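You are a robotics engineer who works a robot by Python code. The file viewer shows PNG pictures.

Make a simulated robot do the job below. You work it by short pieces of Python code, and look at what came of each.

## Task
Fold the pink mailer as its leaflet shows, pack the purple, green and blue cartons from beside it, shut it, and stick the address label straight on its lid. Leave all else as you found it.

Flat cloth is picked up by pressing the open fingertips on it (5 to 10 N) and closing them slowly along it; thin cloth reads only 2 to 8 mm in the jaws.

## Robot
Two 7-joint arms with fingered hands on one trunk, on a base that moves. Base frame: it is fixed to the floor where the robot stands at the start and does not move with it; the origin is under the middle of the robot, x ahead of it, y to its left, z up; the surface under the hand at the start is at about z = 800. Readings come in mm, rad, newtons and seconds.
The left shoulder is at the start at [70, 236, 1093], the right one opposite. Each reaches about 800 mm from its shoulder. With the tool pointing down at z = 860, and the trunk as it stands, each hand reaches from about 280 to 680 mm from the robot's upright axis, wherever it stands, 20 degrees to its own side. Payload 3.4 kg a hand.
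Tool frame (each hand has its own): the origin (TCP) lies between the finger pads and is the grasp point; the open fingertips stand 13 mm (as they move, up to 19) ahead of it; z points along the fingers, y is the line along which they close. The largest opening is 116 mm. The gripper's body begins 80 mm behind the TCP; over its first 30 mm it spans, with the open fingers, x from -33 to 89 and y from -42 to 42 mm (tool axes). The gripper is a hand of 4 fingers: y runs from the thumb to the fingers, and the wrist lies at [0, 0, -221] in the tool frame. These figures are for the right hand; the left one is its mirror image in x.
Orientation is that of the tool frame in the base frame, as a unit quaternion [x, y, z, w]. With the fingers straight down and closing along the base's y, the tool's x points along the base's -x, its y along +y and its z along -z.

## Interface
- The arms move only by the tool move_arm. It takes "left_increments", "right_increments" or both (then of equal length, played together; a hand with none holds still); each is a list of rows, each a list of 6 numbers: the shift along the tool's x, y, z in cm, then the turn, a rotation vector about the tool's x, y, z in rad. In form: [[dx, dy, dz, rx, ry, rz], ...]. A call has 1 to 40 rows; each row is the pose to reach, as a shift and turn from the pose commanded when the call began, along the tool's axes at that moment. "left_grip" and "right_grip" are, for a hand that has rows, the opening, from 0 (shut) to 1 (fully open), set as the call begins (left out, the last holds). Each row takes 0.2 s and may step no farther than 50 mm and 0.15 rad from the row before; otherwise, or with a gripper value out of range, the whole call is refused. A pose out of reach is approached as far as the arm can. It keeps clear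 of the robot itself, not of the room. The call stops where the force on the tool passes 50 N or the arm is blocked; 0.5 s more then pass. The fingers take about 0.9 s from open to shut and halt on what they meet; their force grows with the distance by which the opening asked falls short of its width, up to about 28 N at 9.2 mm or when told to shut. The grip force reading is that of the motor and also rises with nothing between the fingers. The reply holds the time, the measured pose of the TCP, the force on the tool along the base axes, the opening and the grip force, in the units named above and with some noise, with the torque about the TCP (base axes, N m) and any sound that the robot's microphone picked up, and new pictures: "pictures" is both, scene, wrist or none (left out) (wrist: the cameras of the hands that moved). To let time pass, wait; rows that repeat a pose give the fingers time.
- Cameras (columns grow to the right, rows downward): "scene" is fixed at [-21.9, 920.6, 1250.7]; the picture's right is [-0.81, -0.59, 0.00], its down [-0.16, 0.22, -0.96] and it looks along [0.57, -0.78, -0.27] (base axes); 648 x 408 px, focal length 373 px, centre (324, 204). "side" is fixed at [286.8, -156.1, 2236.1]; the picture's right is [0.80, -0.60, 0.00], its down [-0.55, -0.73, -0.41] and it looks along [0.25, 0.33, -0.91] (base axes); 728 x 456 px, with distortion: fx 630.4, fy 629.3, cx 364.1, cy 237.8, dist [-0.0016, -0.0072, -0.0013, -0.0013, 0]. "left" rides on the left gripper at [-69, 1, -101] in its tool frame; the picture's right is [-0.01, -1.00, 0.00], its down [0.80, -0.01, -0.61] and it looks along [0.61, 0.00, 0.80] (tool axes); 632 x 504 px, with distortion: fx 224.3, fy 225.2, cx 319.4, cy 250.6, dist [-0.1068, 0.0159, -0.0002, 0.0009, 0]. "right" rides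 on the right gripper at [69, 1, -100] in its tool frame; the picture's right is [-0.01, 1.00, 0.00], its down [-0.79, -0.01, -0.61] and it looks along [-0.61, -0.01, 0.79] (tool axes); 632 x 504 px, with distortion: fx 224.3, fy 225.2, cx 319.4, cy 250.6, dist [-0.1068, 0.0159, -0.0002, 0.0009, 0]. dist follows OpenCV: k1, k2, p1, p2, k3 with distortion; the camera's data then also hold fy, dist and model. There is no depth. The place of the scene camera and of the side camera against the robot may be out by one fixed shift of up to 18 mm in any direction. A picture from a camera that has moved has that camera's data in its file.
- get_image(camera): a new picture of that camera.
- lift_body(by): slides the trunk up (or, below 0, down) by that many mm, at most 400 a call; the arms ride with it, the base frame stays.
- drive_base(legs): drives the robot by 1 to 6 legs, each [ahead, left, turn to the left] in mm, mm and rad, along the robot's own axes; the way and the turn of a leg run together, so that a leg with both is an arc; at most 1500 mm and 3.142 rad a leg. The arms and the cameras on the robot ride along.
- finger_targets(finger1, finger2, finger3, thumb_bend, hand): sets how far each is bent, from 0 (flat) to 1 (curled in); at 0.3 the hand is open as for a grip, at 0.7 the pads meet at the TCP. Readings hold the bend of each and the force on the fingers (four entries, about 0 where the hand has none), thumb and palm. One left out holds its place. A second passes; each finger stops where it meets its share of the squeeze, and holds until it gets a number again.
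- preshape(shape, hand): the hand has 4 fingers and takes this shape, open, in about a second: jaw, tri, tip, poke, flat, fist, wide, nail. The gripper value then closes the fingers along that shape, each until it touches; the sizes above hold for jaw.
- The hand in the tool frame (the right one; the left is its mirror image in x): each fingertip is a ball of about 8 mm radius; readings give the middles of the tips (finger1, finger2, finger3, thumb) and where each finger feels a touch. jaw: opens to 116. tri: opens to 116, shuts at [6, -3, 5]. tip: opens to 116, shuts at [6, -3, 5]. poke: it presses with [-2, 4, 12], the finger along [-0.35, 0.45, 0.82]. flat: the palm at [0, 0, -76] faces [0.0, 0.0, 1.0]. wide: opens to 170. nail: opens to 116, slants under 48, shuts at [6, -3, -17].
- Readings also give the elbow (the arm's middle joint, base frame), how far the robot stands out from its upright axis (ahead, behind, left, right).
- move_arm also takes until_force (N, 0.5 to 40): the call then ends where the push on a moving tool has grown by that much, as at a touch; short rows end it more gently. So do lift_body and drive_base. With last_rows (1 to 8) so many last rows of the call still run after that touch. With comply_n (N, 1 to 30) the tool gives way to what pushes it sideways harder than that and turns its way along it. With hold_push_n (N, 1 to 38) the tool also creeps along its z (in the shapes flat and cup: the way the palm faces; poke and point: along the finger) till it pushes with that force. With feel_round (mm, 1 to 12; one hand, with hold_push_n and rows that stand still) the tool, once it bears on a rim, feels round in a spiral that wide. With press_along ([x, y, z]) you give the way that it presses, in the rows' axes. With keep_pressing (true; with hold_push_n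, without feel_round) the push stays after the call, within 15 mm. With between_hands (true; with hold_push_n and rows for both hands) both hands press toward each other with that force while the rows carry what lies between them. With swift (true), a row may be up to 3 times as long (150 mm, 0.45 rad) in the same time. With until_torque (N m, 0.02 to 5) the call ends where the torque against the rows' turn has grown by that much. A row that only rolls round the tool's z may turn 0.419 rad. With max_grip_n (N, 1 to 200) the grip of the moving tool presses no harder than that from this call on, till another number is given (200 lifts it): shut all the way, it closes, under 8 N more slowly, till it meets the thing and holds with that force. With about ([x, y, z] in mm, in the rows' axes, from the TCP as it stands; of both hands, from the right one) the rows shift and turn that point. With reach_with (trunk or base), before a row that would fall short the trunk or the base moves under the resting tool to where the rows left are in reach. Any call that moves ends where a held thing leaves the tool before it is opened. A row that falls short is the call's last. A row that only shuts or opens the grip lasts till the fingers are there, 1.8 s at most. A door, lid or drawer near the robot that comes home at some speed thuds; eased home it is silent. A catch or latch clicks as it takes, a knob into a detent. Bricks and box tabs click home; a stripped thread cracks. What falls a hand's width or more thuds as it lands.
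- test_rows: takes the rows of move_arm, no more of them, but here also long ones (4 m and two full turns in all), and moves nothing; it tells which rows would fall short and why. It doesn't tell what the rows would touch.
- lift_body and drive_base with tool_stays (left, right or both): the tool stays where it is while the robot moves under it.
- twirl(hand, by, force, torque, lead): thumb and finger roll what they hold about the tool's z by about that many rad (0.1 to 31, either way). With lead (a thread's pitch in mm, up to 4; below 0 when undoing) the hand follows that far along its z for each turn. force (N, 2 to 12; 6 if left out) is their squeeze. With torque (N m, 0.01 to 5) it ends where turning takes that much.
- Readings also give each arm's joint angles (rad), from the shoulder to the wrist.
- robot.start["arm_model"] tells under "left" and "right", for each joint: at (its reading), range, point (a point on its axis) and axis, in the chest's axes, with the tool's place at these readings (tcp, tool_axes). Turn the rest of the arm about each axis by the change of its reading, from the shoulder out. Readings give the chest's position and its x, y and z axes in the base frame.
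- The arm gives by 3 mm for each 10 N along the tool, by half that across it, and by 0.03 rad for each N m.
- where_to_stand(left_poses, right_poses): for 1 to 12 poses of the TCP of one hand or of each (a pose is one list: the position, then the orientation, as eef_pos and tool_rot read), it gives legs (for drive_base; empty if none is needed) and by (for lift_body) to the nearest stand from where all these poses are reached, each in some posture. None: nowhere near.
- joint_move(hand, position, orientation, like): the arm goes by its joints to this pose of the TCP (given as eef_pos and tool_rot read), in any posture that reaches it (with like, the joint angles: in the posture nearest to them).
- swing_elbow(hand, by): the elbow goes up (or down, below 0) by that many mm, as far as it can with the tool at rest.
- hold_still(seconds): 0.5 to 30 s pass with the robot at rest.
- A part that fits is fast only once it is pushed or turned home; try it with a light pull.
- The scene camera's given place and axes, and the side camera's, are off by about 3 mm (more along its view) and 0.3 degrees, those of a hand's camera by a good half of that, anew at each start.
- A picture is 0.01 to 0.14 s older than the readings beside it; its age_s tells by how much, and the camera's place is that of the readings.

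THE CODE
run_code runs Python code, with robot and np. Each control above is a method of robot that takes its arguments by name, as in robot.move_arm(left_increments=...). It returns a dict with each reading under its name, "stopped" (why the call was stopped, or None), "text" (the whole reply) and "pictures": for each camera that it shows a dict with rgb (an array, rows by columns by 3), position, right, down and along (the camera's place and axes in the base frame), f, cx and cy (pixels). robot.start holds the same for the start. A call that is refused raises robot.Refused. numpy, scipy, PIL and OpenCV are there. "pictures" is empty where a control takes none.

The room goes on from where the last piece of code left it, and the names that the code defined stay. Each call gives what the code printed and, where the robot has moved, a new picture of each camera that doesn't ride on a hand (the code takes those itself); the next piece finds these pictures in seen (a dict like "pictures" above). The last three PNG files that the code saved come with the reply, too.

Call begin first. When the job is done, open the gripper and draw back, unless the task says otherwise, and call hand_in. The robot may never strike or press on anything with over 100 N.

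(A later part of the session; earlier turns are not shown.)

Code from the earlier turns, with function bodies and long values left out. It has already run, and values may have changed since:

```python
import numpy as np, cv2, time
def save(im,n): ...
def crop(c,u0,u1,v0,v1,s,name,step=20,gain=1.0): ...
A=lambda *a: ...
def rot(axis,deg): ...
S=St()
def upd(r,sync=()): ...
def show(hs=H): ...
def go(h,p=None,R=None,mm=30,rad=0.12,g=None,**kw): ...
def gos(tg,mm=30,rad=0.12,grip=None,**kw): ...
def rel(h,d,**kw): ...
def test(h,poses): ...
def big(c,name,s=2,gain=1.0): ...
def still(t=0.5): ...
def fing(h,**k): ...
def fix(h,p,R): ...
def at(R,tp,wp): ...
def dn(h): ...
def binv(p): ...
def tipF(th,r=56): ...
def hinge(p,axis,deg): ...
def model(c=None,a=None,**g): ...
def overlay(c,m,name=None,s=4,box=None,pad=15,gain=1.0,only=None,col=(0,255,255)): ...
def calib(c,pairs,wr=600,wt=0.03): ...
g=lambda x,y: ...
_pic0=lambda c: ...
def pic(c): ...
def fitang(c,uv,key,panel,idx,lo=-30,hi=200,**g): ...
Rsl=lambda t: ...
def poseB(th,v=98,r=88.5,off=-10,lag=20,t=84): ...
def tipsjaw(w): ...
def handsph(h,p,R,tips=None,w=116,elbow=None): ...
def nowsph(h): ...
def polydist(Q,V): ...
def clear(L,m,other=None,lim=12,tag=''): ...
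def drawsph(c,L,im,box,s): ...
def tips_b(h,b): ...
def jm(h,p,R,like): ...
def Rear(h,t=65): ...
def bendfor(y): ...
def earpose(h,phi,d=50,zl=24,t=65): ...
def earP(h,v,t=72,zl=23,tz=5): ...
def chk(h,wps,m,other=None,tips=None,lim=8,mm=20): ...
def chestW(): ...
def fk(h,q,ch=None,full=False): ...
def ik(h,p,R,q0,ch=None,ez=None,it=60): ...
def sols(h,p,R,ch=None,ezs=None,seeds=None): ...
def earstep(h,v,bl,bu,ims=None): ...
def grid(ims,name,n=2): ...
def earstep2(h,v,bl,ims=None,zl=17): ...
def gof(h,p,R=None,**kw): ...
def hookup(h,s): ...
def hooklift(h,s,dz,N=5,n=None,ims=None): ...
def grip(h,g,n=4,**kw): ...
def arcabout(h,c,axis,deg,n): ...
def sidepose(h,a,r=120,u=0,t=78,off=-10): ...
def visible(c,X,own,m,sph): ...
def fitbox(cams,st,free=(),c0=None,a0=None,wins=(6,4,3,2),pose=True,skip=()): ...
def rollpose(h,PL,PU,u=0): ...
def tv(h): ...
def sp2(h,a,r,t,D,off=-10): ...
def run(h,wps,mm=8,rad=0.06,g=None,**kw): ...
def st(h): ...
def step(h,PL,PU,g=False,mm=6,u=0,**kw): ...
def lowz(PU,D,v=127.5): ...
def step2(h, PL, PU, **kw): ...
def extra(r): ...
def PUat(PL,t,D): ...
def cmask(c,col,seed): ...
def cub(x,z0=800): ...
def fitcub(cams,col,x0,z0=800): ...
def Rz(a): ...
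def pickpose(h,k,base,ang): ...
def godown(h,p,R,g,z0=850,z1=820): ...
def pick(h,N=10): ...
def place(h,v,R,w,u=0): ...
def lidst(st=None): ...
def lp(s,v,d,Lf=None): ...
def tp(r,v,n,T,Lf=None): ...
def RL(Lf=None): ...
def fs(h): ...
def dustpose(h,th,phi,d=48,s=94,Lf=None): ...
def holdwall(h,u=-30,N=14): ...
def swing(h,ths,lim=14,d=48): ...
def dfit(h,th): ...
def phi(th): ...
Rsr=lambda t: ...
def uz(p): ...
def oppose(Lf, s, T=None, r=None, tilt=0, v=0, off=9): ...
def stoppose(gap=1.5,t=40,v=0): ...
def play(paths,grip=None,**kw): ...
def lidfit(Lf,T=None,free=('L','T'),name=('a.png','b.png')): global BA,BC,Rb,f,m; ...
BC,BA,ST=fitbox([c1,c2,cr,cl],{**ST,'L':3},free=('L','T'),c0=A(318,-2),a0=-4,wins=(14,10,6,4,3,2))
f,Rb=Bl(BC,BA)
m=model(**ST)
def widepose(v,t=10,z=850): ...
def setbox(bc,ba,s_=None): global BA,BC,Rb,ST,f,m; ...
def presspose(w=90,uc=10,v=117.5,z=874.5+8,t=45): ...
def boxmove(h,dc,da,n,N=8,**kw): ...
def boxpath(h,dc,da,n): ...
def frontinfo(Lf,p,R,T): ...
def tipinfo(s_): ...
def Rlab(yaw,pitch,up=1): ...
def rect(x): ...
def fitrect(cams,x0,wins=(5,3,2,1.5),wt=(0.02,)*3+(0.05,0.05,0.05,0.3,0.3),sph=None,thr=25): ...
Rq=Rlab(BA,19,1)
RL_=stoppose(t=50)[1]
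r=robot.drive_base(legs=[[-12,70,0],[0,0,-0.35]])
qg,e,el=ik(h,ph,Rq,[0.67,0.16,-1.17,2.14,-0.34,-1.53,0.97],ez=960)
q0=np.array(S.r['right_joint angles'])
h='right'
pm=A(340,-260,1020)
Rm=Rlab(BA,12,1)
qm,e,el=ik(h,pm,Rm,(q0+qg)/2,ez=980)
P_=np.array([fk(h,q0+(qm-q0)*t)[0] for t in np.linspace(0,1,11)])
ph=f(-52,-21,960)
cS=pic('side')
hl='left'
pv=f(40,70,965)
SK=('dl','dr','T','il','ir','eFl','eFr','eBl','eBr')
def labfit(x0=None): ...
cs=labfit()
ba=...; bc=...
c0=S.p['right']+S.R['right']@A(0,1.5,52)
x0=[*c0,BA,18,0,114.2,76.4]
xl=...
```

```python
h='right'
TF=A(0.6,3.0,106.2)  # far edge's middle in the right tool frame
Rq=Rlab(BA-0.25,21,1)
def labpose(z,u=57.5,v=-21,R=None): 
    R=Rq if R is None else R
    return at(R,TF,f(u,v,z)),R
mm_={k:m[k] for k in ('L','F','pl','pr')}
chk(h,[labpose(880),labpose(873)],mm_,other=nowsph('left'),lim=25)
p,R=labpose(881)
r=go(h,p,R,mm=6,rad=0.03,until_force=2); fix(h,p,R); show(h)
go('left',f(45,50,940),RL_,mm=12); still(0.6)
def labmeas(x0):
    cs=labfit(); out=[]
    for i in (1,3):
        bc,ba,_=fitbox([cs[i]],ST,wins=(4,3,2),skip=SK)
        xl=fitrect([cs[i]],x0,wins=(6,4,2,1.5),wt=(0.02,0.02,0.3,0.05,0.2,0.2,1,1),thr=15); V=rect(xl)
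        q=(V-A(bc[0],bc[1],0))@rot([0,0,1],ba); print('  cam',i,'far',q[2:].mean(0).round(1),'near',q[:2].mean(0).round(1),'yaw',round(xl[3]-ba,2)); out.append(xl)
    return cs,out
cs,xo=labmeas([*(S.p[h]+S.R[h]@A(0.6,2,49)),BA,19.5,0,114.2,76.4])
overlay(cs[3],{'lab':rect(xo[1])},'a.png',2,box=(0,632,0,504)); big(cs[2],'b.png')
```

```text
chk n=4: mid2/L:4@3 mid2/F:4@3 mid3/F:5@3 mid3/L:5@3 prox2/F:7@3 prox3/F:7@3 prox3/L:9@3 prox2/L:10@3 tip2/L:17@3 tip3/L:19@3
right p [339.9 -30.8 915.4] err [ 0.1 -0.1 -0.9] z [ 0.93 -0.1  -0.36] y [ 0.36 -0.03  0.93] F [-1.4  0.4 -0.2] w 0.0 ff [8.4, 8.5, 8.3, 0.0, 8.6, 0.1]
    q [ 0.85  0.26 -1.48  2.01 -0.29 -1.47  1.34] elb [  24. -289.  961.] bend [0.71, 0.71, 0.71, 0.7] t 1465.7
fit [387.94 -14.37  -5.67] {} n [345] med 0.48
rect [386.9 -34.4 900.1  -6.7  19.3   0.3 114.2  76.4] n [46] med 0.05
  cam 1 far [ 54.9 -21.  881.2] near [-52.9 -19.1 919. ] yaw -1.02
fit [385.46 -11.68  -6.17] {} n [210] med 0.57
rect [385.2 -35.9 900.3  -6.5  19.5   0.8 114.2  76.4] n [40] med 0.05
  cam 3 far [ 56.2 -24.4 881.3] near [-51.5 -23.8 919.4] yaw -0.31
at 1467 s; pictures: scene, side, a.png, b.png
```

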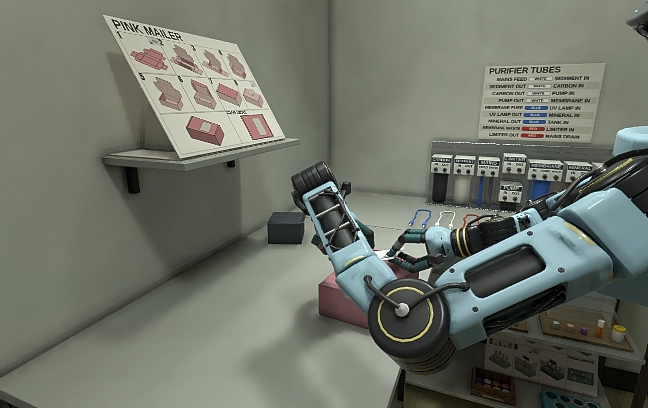

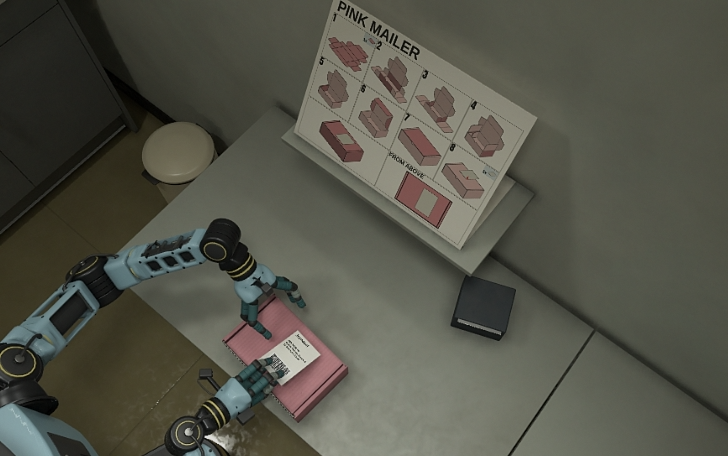

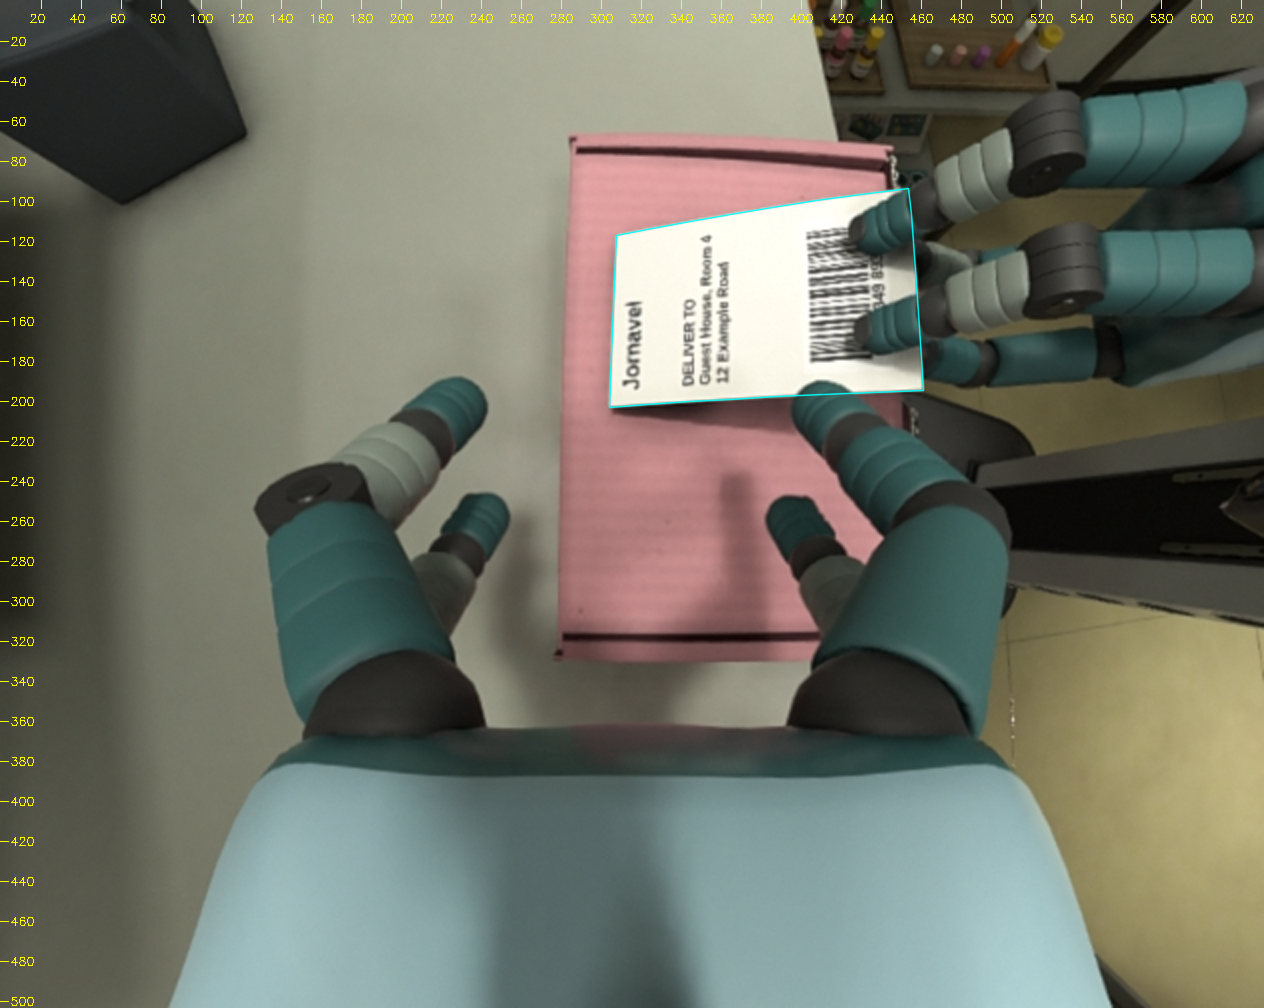

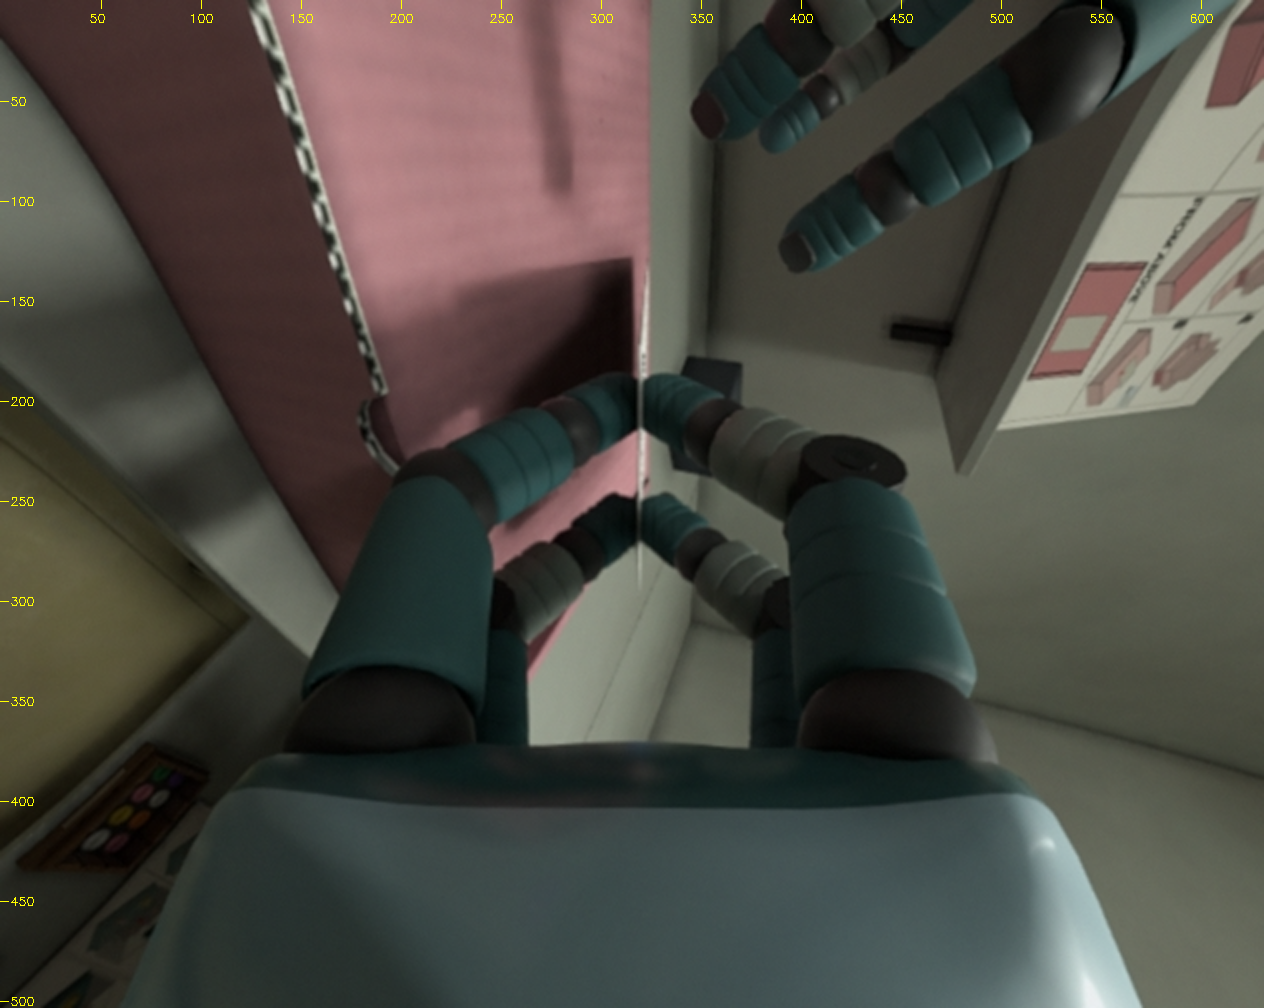

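```python
h='right'
Rq=Rlab(BA+0.35,21,1)
UF,VF=59.3,-19.8
p,R=labpose(878,UF,VF); r=go(h,p,R,mm=2,rad=0.01,until_force=2); still(0.5); show(h); c0_=pic('right')
p,R=labpose(874,UF,VF); r=go(h,p,R,mm=1,until_force=1.5); still(0.5); show(h); print(binv(S.p[h]+S.R[h]@TF).round(1)); c1_=pic('right')
save(np.hstack([crop(c_,270,370,100,230,6,None,gain=1.3) for c_ in (c0_,c1_)]),'b.png')
cs,xo=labmeas([*(S.p[h]+S.R[h]@A(0.6,2,49)),BA,19.5,0,114.2,76.4]); big(cs[3],'a.png')
```

```text
right p [343.9 -27.7 912.2] err [ 2.3  3.  -1.1] z [ 0.93 -0.1  -0.36] y [ 0.36 -0.03  0.93] F [0.3 0.  0.8] w 0.0 ff [8.3, 8.3, 8.2, 0.0, 8.6, 0.0]
    q [ 0.85  0.26 -1.48  2.   -0.29 -1.45  1.34] elb [  25. -292.  960.] bend [0.71, 0.71, 0.71, 0.7] t 1468.8
right p [341.6 -28.5 908.9] err [-0.   2.2 -0.4] z [ 0.93 -0.1  -0.36] y [ 0.36 -0.03  0.93] F [ 0.4  0.7 -0.3] w 0.0 ff [8.5, 8.5, 8.1, 0.0, 8.6, 0.1]
    q [ 0.84  0.26 -1.49  1.99 -0.3  -1.45  1.34] elb [  24. -286.  956.] bend [0.71, 0.71, 0.71, 0.7] t 1470.5
[ 58.8 -18.6 873.1]
fit [387.86 -14.35  -5.65] {} n [342] med 0.48
rect [388.7 -32.2 892.9  -6.2  18.2   0.2 114.2  76.3] n [45] med 0.05
  cam 1 far [ 56.8 -18.2 875.1] near [-51.7 -17.1 910.7] yaw -0.57
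fit [385.4  -11.62  -6.18] {} n [209] med 0.53
rect [386.8 -33.7 893.5  -6.2  18.3   0.6 114.3  76.3] n [42] med 0.06
  cam 3 far [ 58.  -21.8 875.5] near [-50.5 -21.8 911.5] yaw 0.02
at 1471 s; pictures: scene, side, b.png, a.png
```

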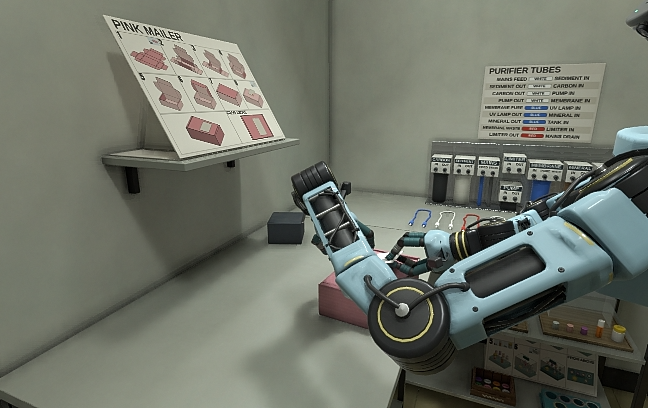

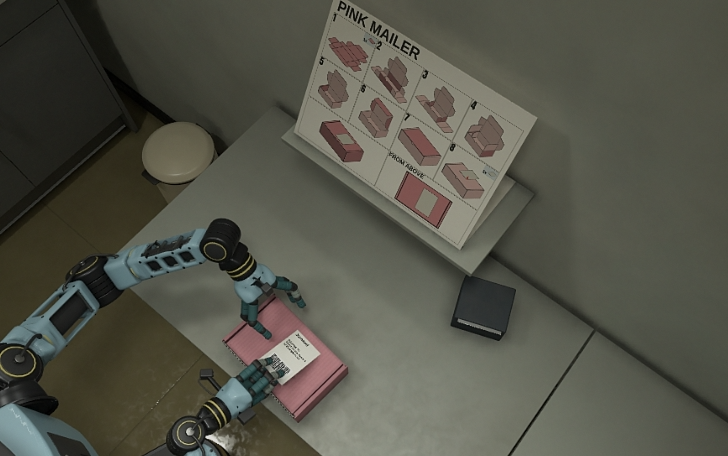

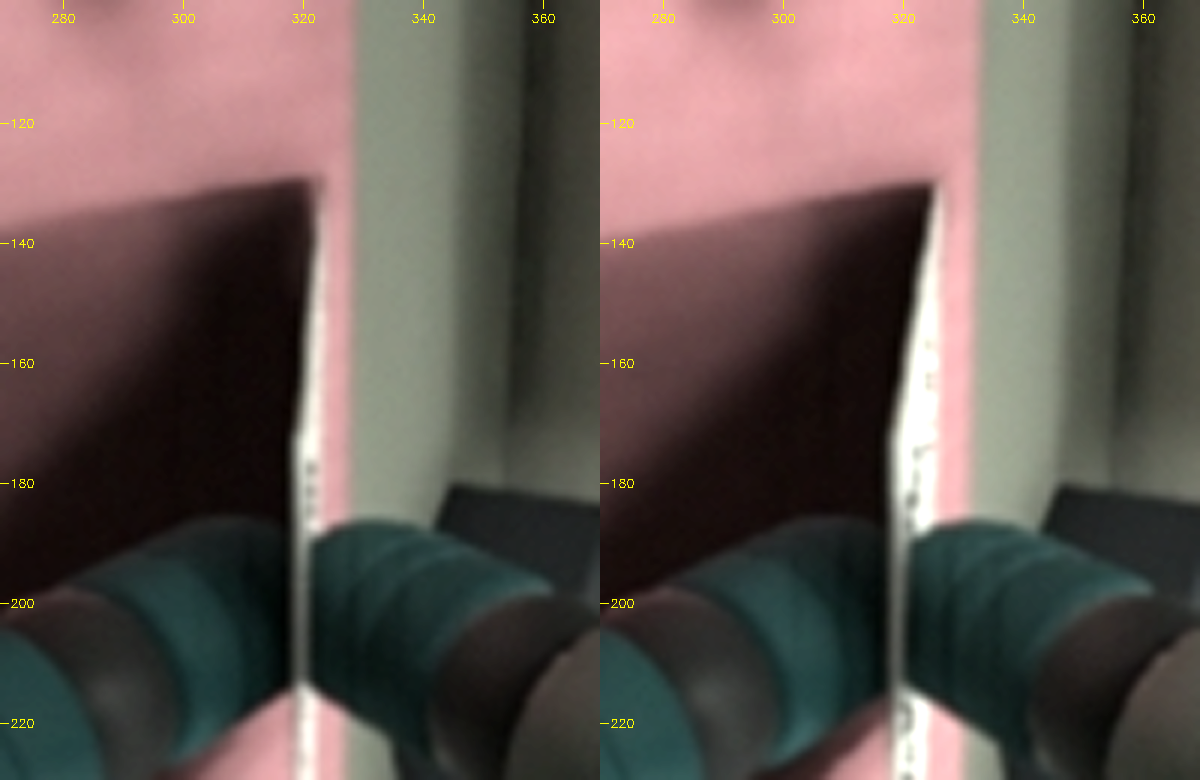

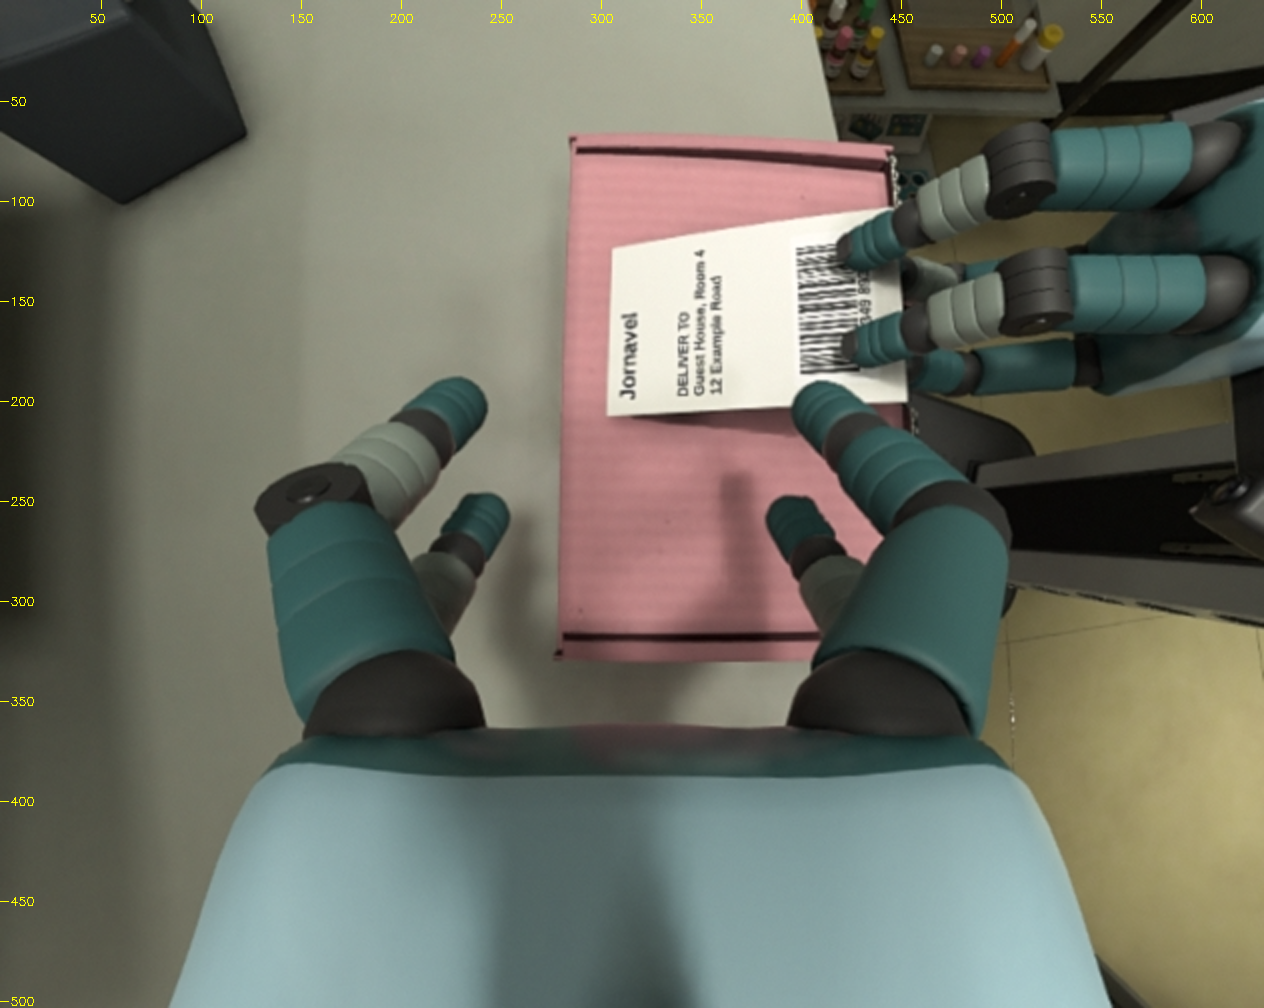

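```python
hl='left'
RL_=stoppose(t=50)[1]
t3=A(*S.r['left_fingertips'][2]); print(t3)
def lpose(u,v,z): return at(RL_,(19,-48,5),f(u,v,z)),RL_
wps=[lpose(55,10,925),lpose(55,-21,897)]
chk(hl,wps,{'lab':rect(xo[1]),**mm_},other=nowsph('right'),tips=S.r['left_fingertips'],lim=30); test(hl,wps)
r=gos({hl:wps},mm=8,until_force=2); fix(hl,*wps[-1]); st(hl)
big(pic('left'),'a.png'); big(pic('right'),'b.png')
```

```text
[ 18.7 -47.6   3.9]
chk n=7: tip2/lab:11@6 mid2/lab:15@6 tip2/L:15@6 mid2/L:19@6
every row is in reach
left fingertips at the last pose, as now bent (base frame): [[499.0, 186.0, 923.0], [497.0, 215.0, 899.0], [401.0, 203.0, 900.0], [405.0, 175.0, 923.0]]
left F [-0.4  0.1  0.7] err [ 0.1 -0.8  0.6] w 78.8 ff [0.1, 0.0, 0.0, 0.0, 0.1, 0.0] tips [[150.4, -50.8, 121.7], [151.1, -22.5, 96.5], [55.5, -21.2, 97.7], [55.0, -49.5, 120.8]]
at 1476 s; pictures: scene, side, a.png, b.png
```

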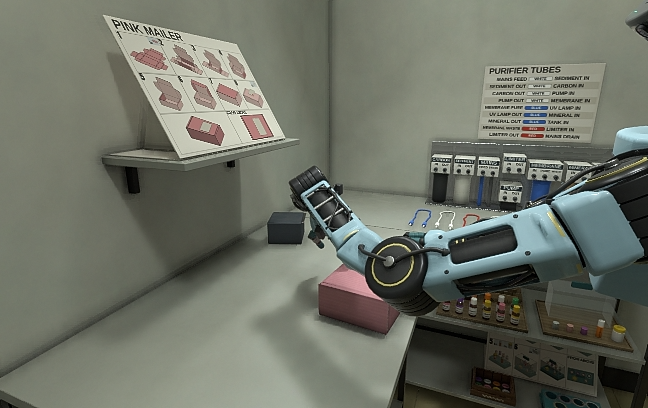

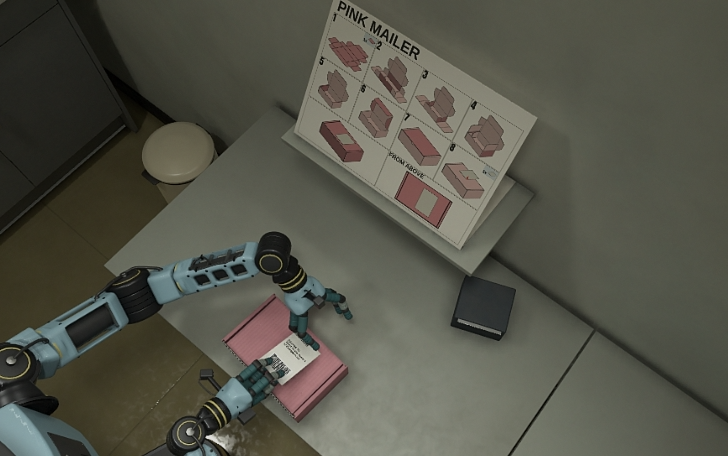

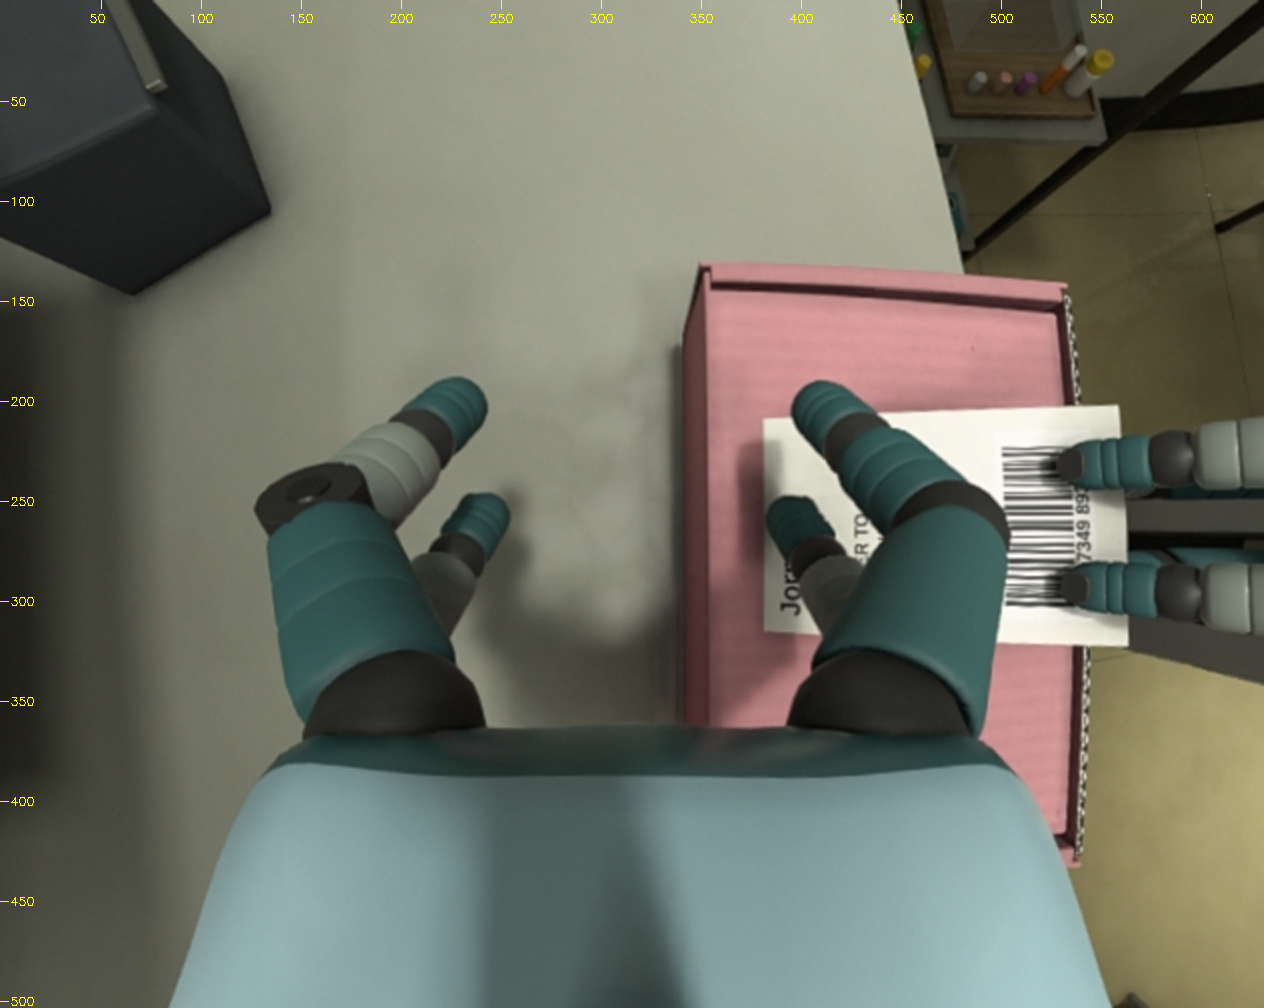

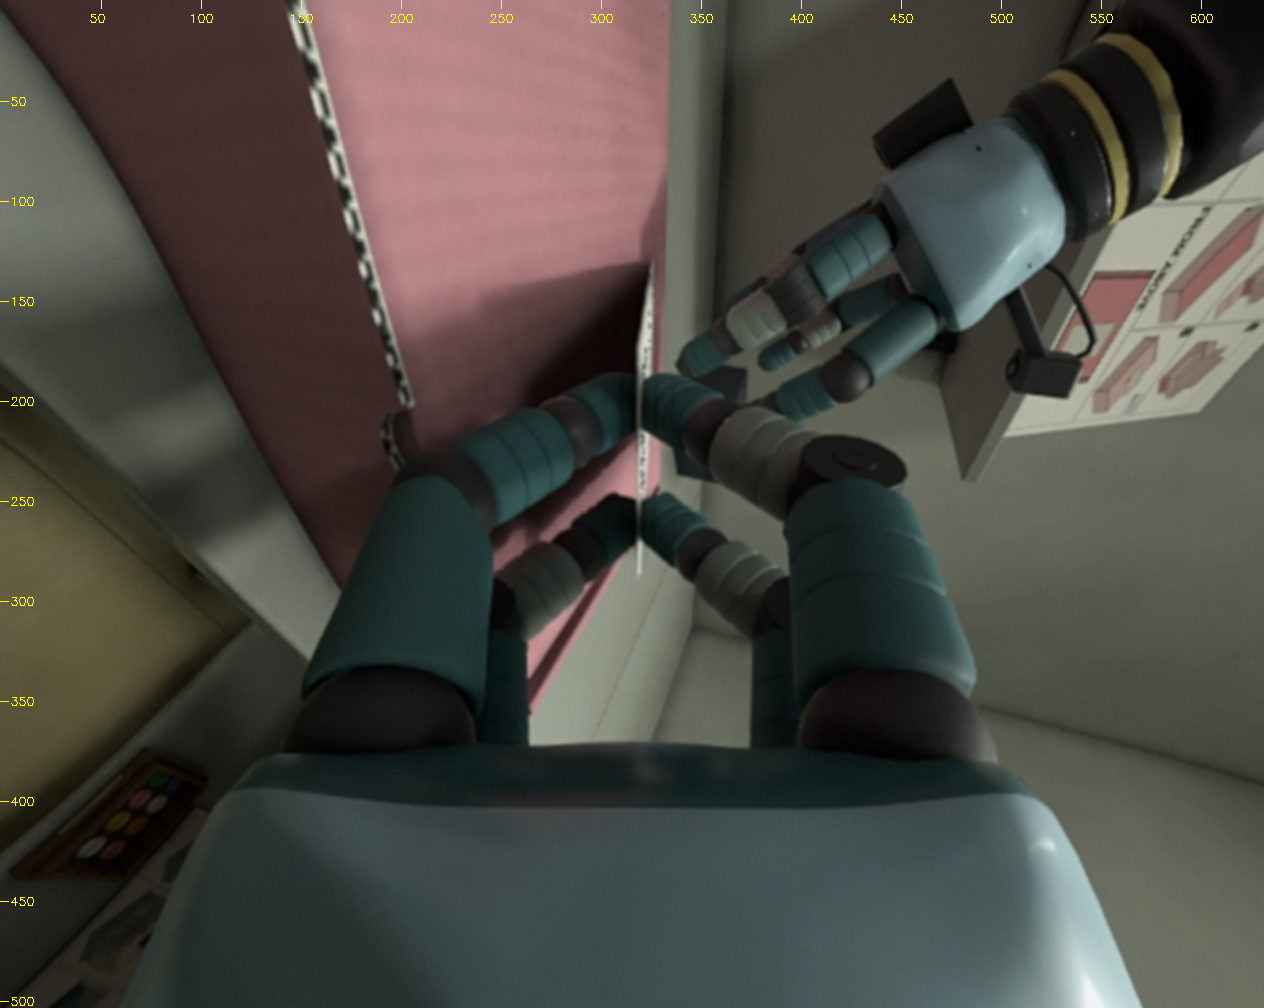

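```python
hl='left'
go(hl,*lpose(53,-21,892),mm=2); st(hl)
for i in range(9):
    rel(hl,A(0,0,-0.8),mm=1); ff=S.r['left_finger forces'][2]; print(round(S.p[hl][2],1),ff,end=' | ')
    if ff>0.35: break
r=play({hl:[(S.cp[hl],S.cR[hl])]*8},hold_push_n=1.5,press_along=dn(hl),keep_pressing=True); print(); st(hl); print(S.r.get('left_touch')); show('right')
big(pic('left'),'a.png'); big(pic('right'),'b.png')
```

```text
left F [-0.9  0.3  0.2] err [ 2.2 -0.4  0.2] w 78.8 ff [0.0, 0.0, 0.0, 0.0, 0.0, 0.0] tips [[150.4, -50.4, 116.3], [151.2, -22.1, 91.1], [55.6, -20.8, 92.3], [55.0, -49.1, 115.4]]
907.9 0.0 | 907.9 0.0 | 906.3 0.0 | 906.2 0.1 | 905.1 0.1 | 904.6 0.0 | 904.1 0.7 | 
left F [0.6 0.3 2.2] err [0. 0. 0.] w 78.9 ff [0.1, 0.0, 1.1, 0.0, 0.0, 0.0] tips [[149.2, -49.8, 112.2], [149.9, -21.6, 87.0], [53.6, -21.7, 86.6], [53.8, -48.9, 111.3]]
[None, None, [23.6, -53.6, 12.4], None]
right p [341.2 -28.9 909. ] err [-0.5  1.8 -0.3] z [ 0.93 -0.1  -0.36] y [ 0.36 -0.03  0.93] F [-0.  -0.6  0.6] w 0.0 ff [8.3, 7.9, 7.5, 0.0, 8.8, 0.0]
    q [ 0.84  0.26 -1.49  1.99 -0.3  -1.45  1.34] elb [  24. -286.  956.] bend [0.71, 0.71, 0.71, 0.7] t 1482.1
at 1482 s; pictures: scene, side, a.png, b.png
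```

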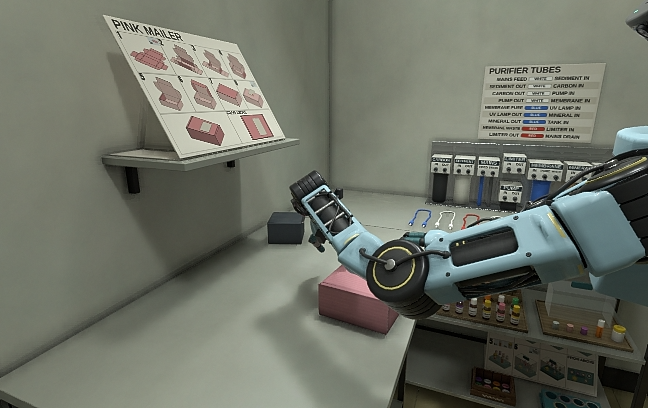

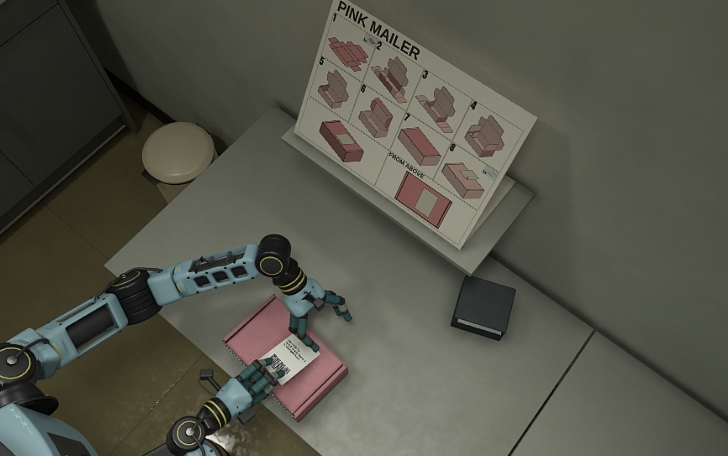

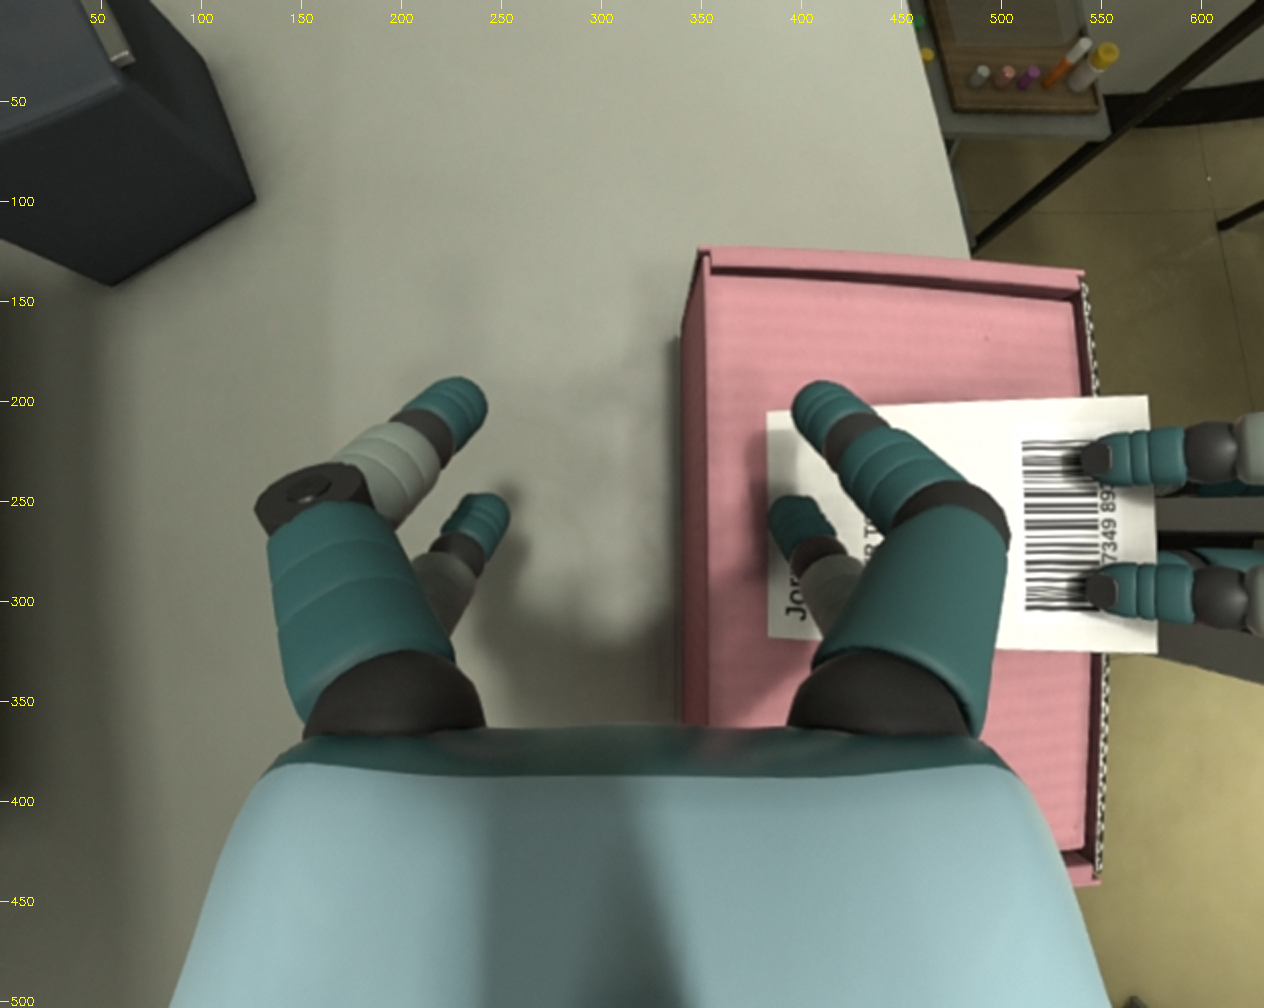

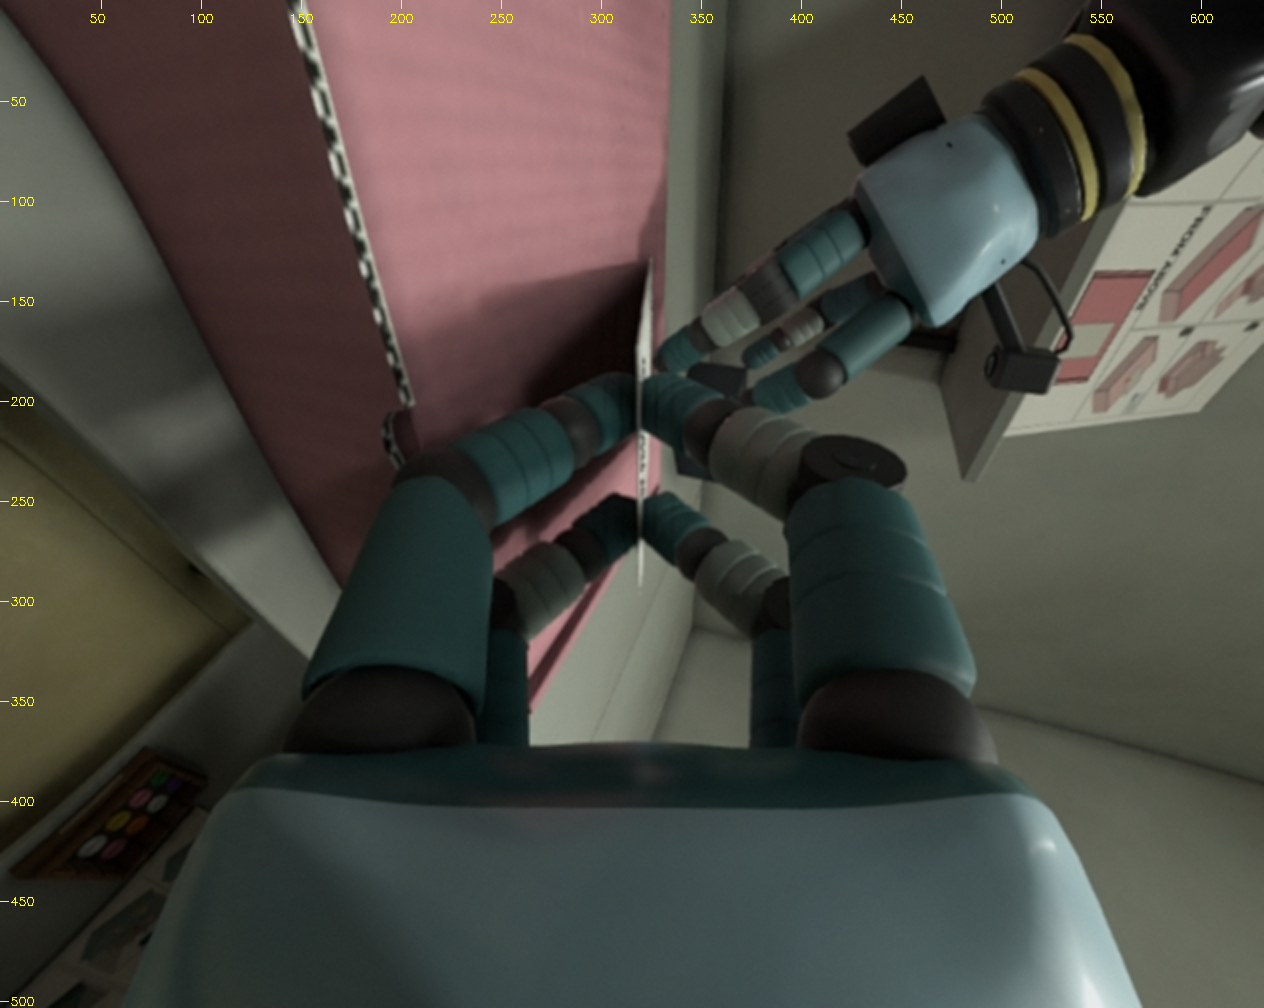

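```python
h='right'
r=fing(h,finger1=0.6,finger2=0.6); print(r.get('stopped')); st(h); st('left'); print(S.r['right_fingertips'],S.r['right_bend'],S.r.get('left_still pressing with'))
big(pic('left'),'a.png'); big(pic('right'),'b.png')
```

```text
None
right F [-0.6  0.4  0.3] err [-0.5  1.8 -0.4] w 7.4 ff [0.1, 0.1, 0.1, 0.1, 0.2, 0.0] tips [[-30.4, 0.7, 121.3], [-32.2, 38.7, 121.6], [-40.3, 37.9, 101.3], [-38.5, 0.4, 101.5]]
left F [ 1.4 -0.7  2.9] err [0.3 0.5 0.3] w 79.4 ff [0.0, 0.0, 2.7, 0.0, 0.1, 0.0] tips [[149.5, -49.4, 112.4], [150.1, -21.2, 87.2], [53.8, -21.3, 87.1], [54.1, -48.4, 111.8]]
[[18.5, 16.5, 5.3], [-19.5, 16.1, 3.7], [-18.7, -5.8, 3.5], [18.8, -4.9, 5.0]] [0.64, 0.65, 0.71, 0.7] 1.5
at 1483 s; pictures: scene, side, a.png, b.png
```

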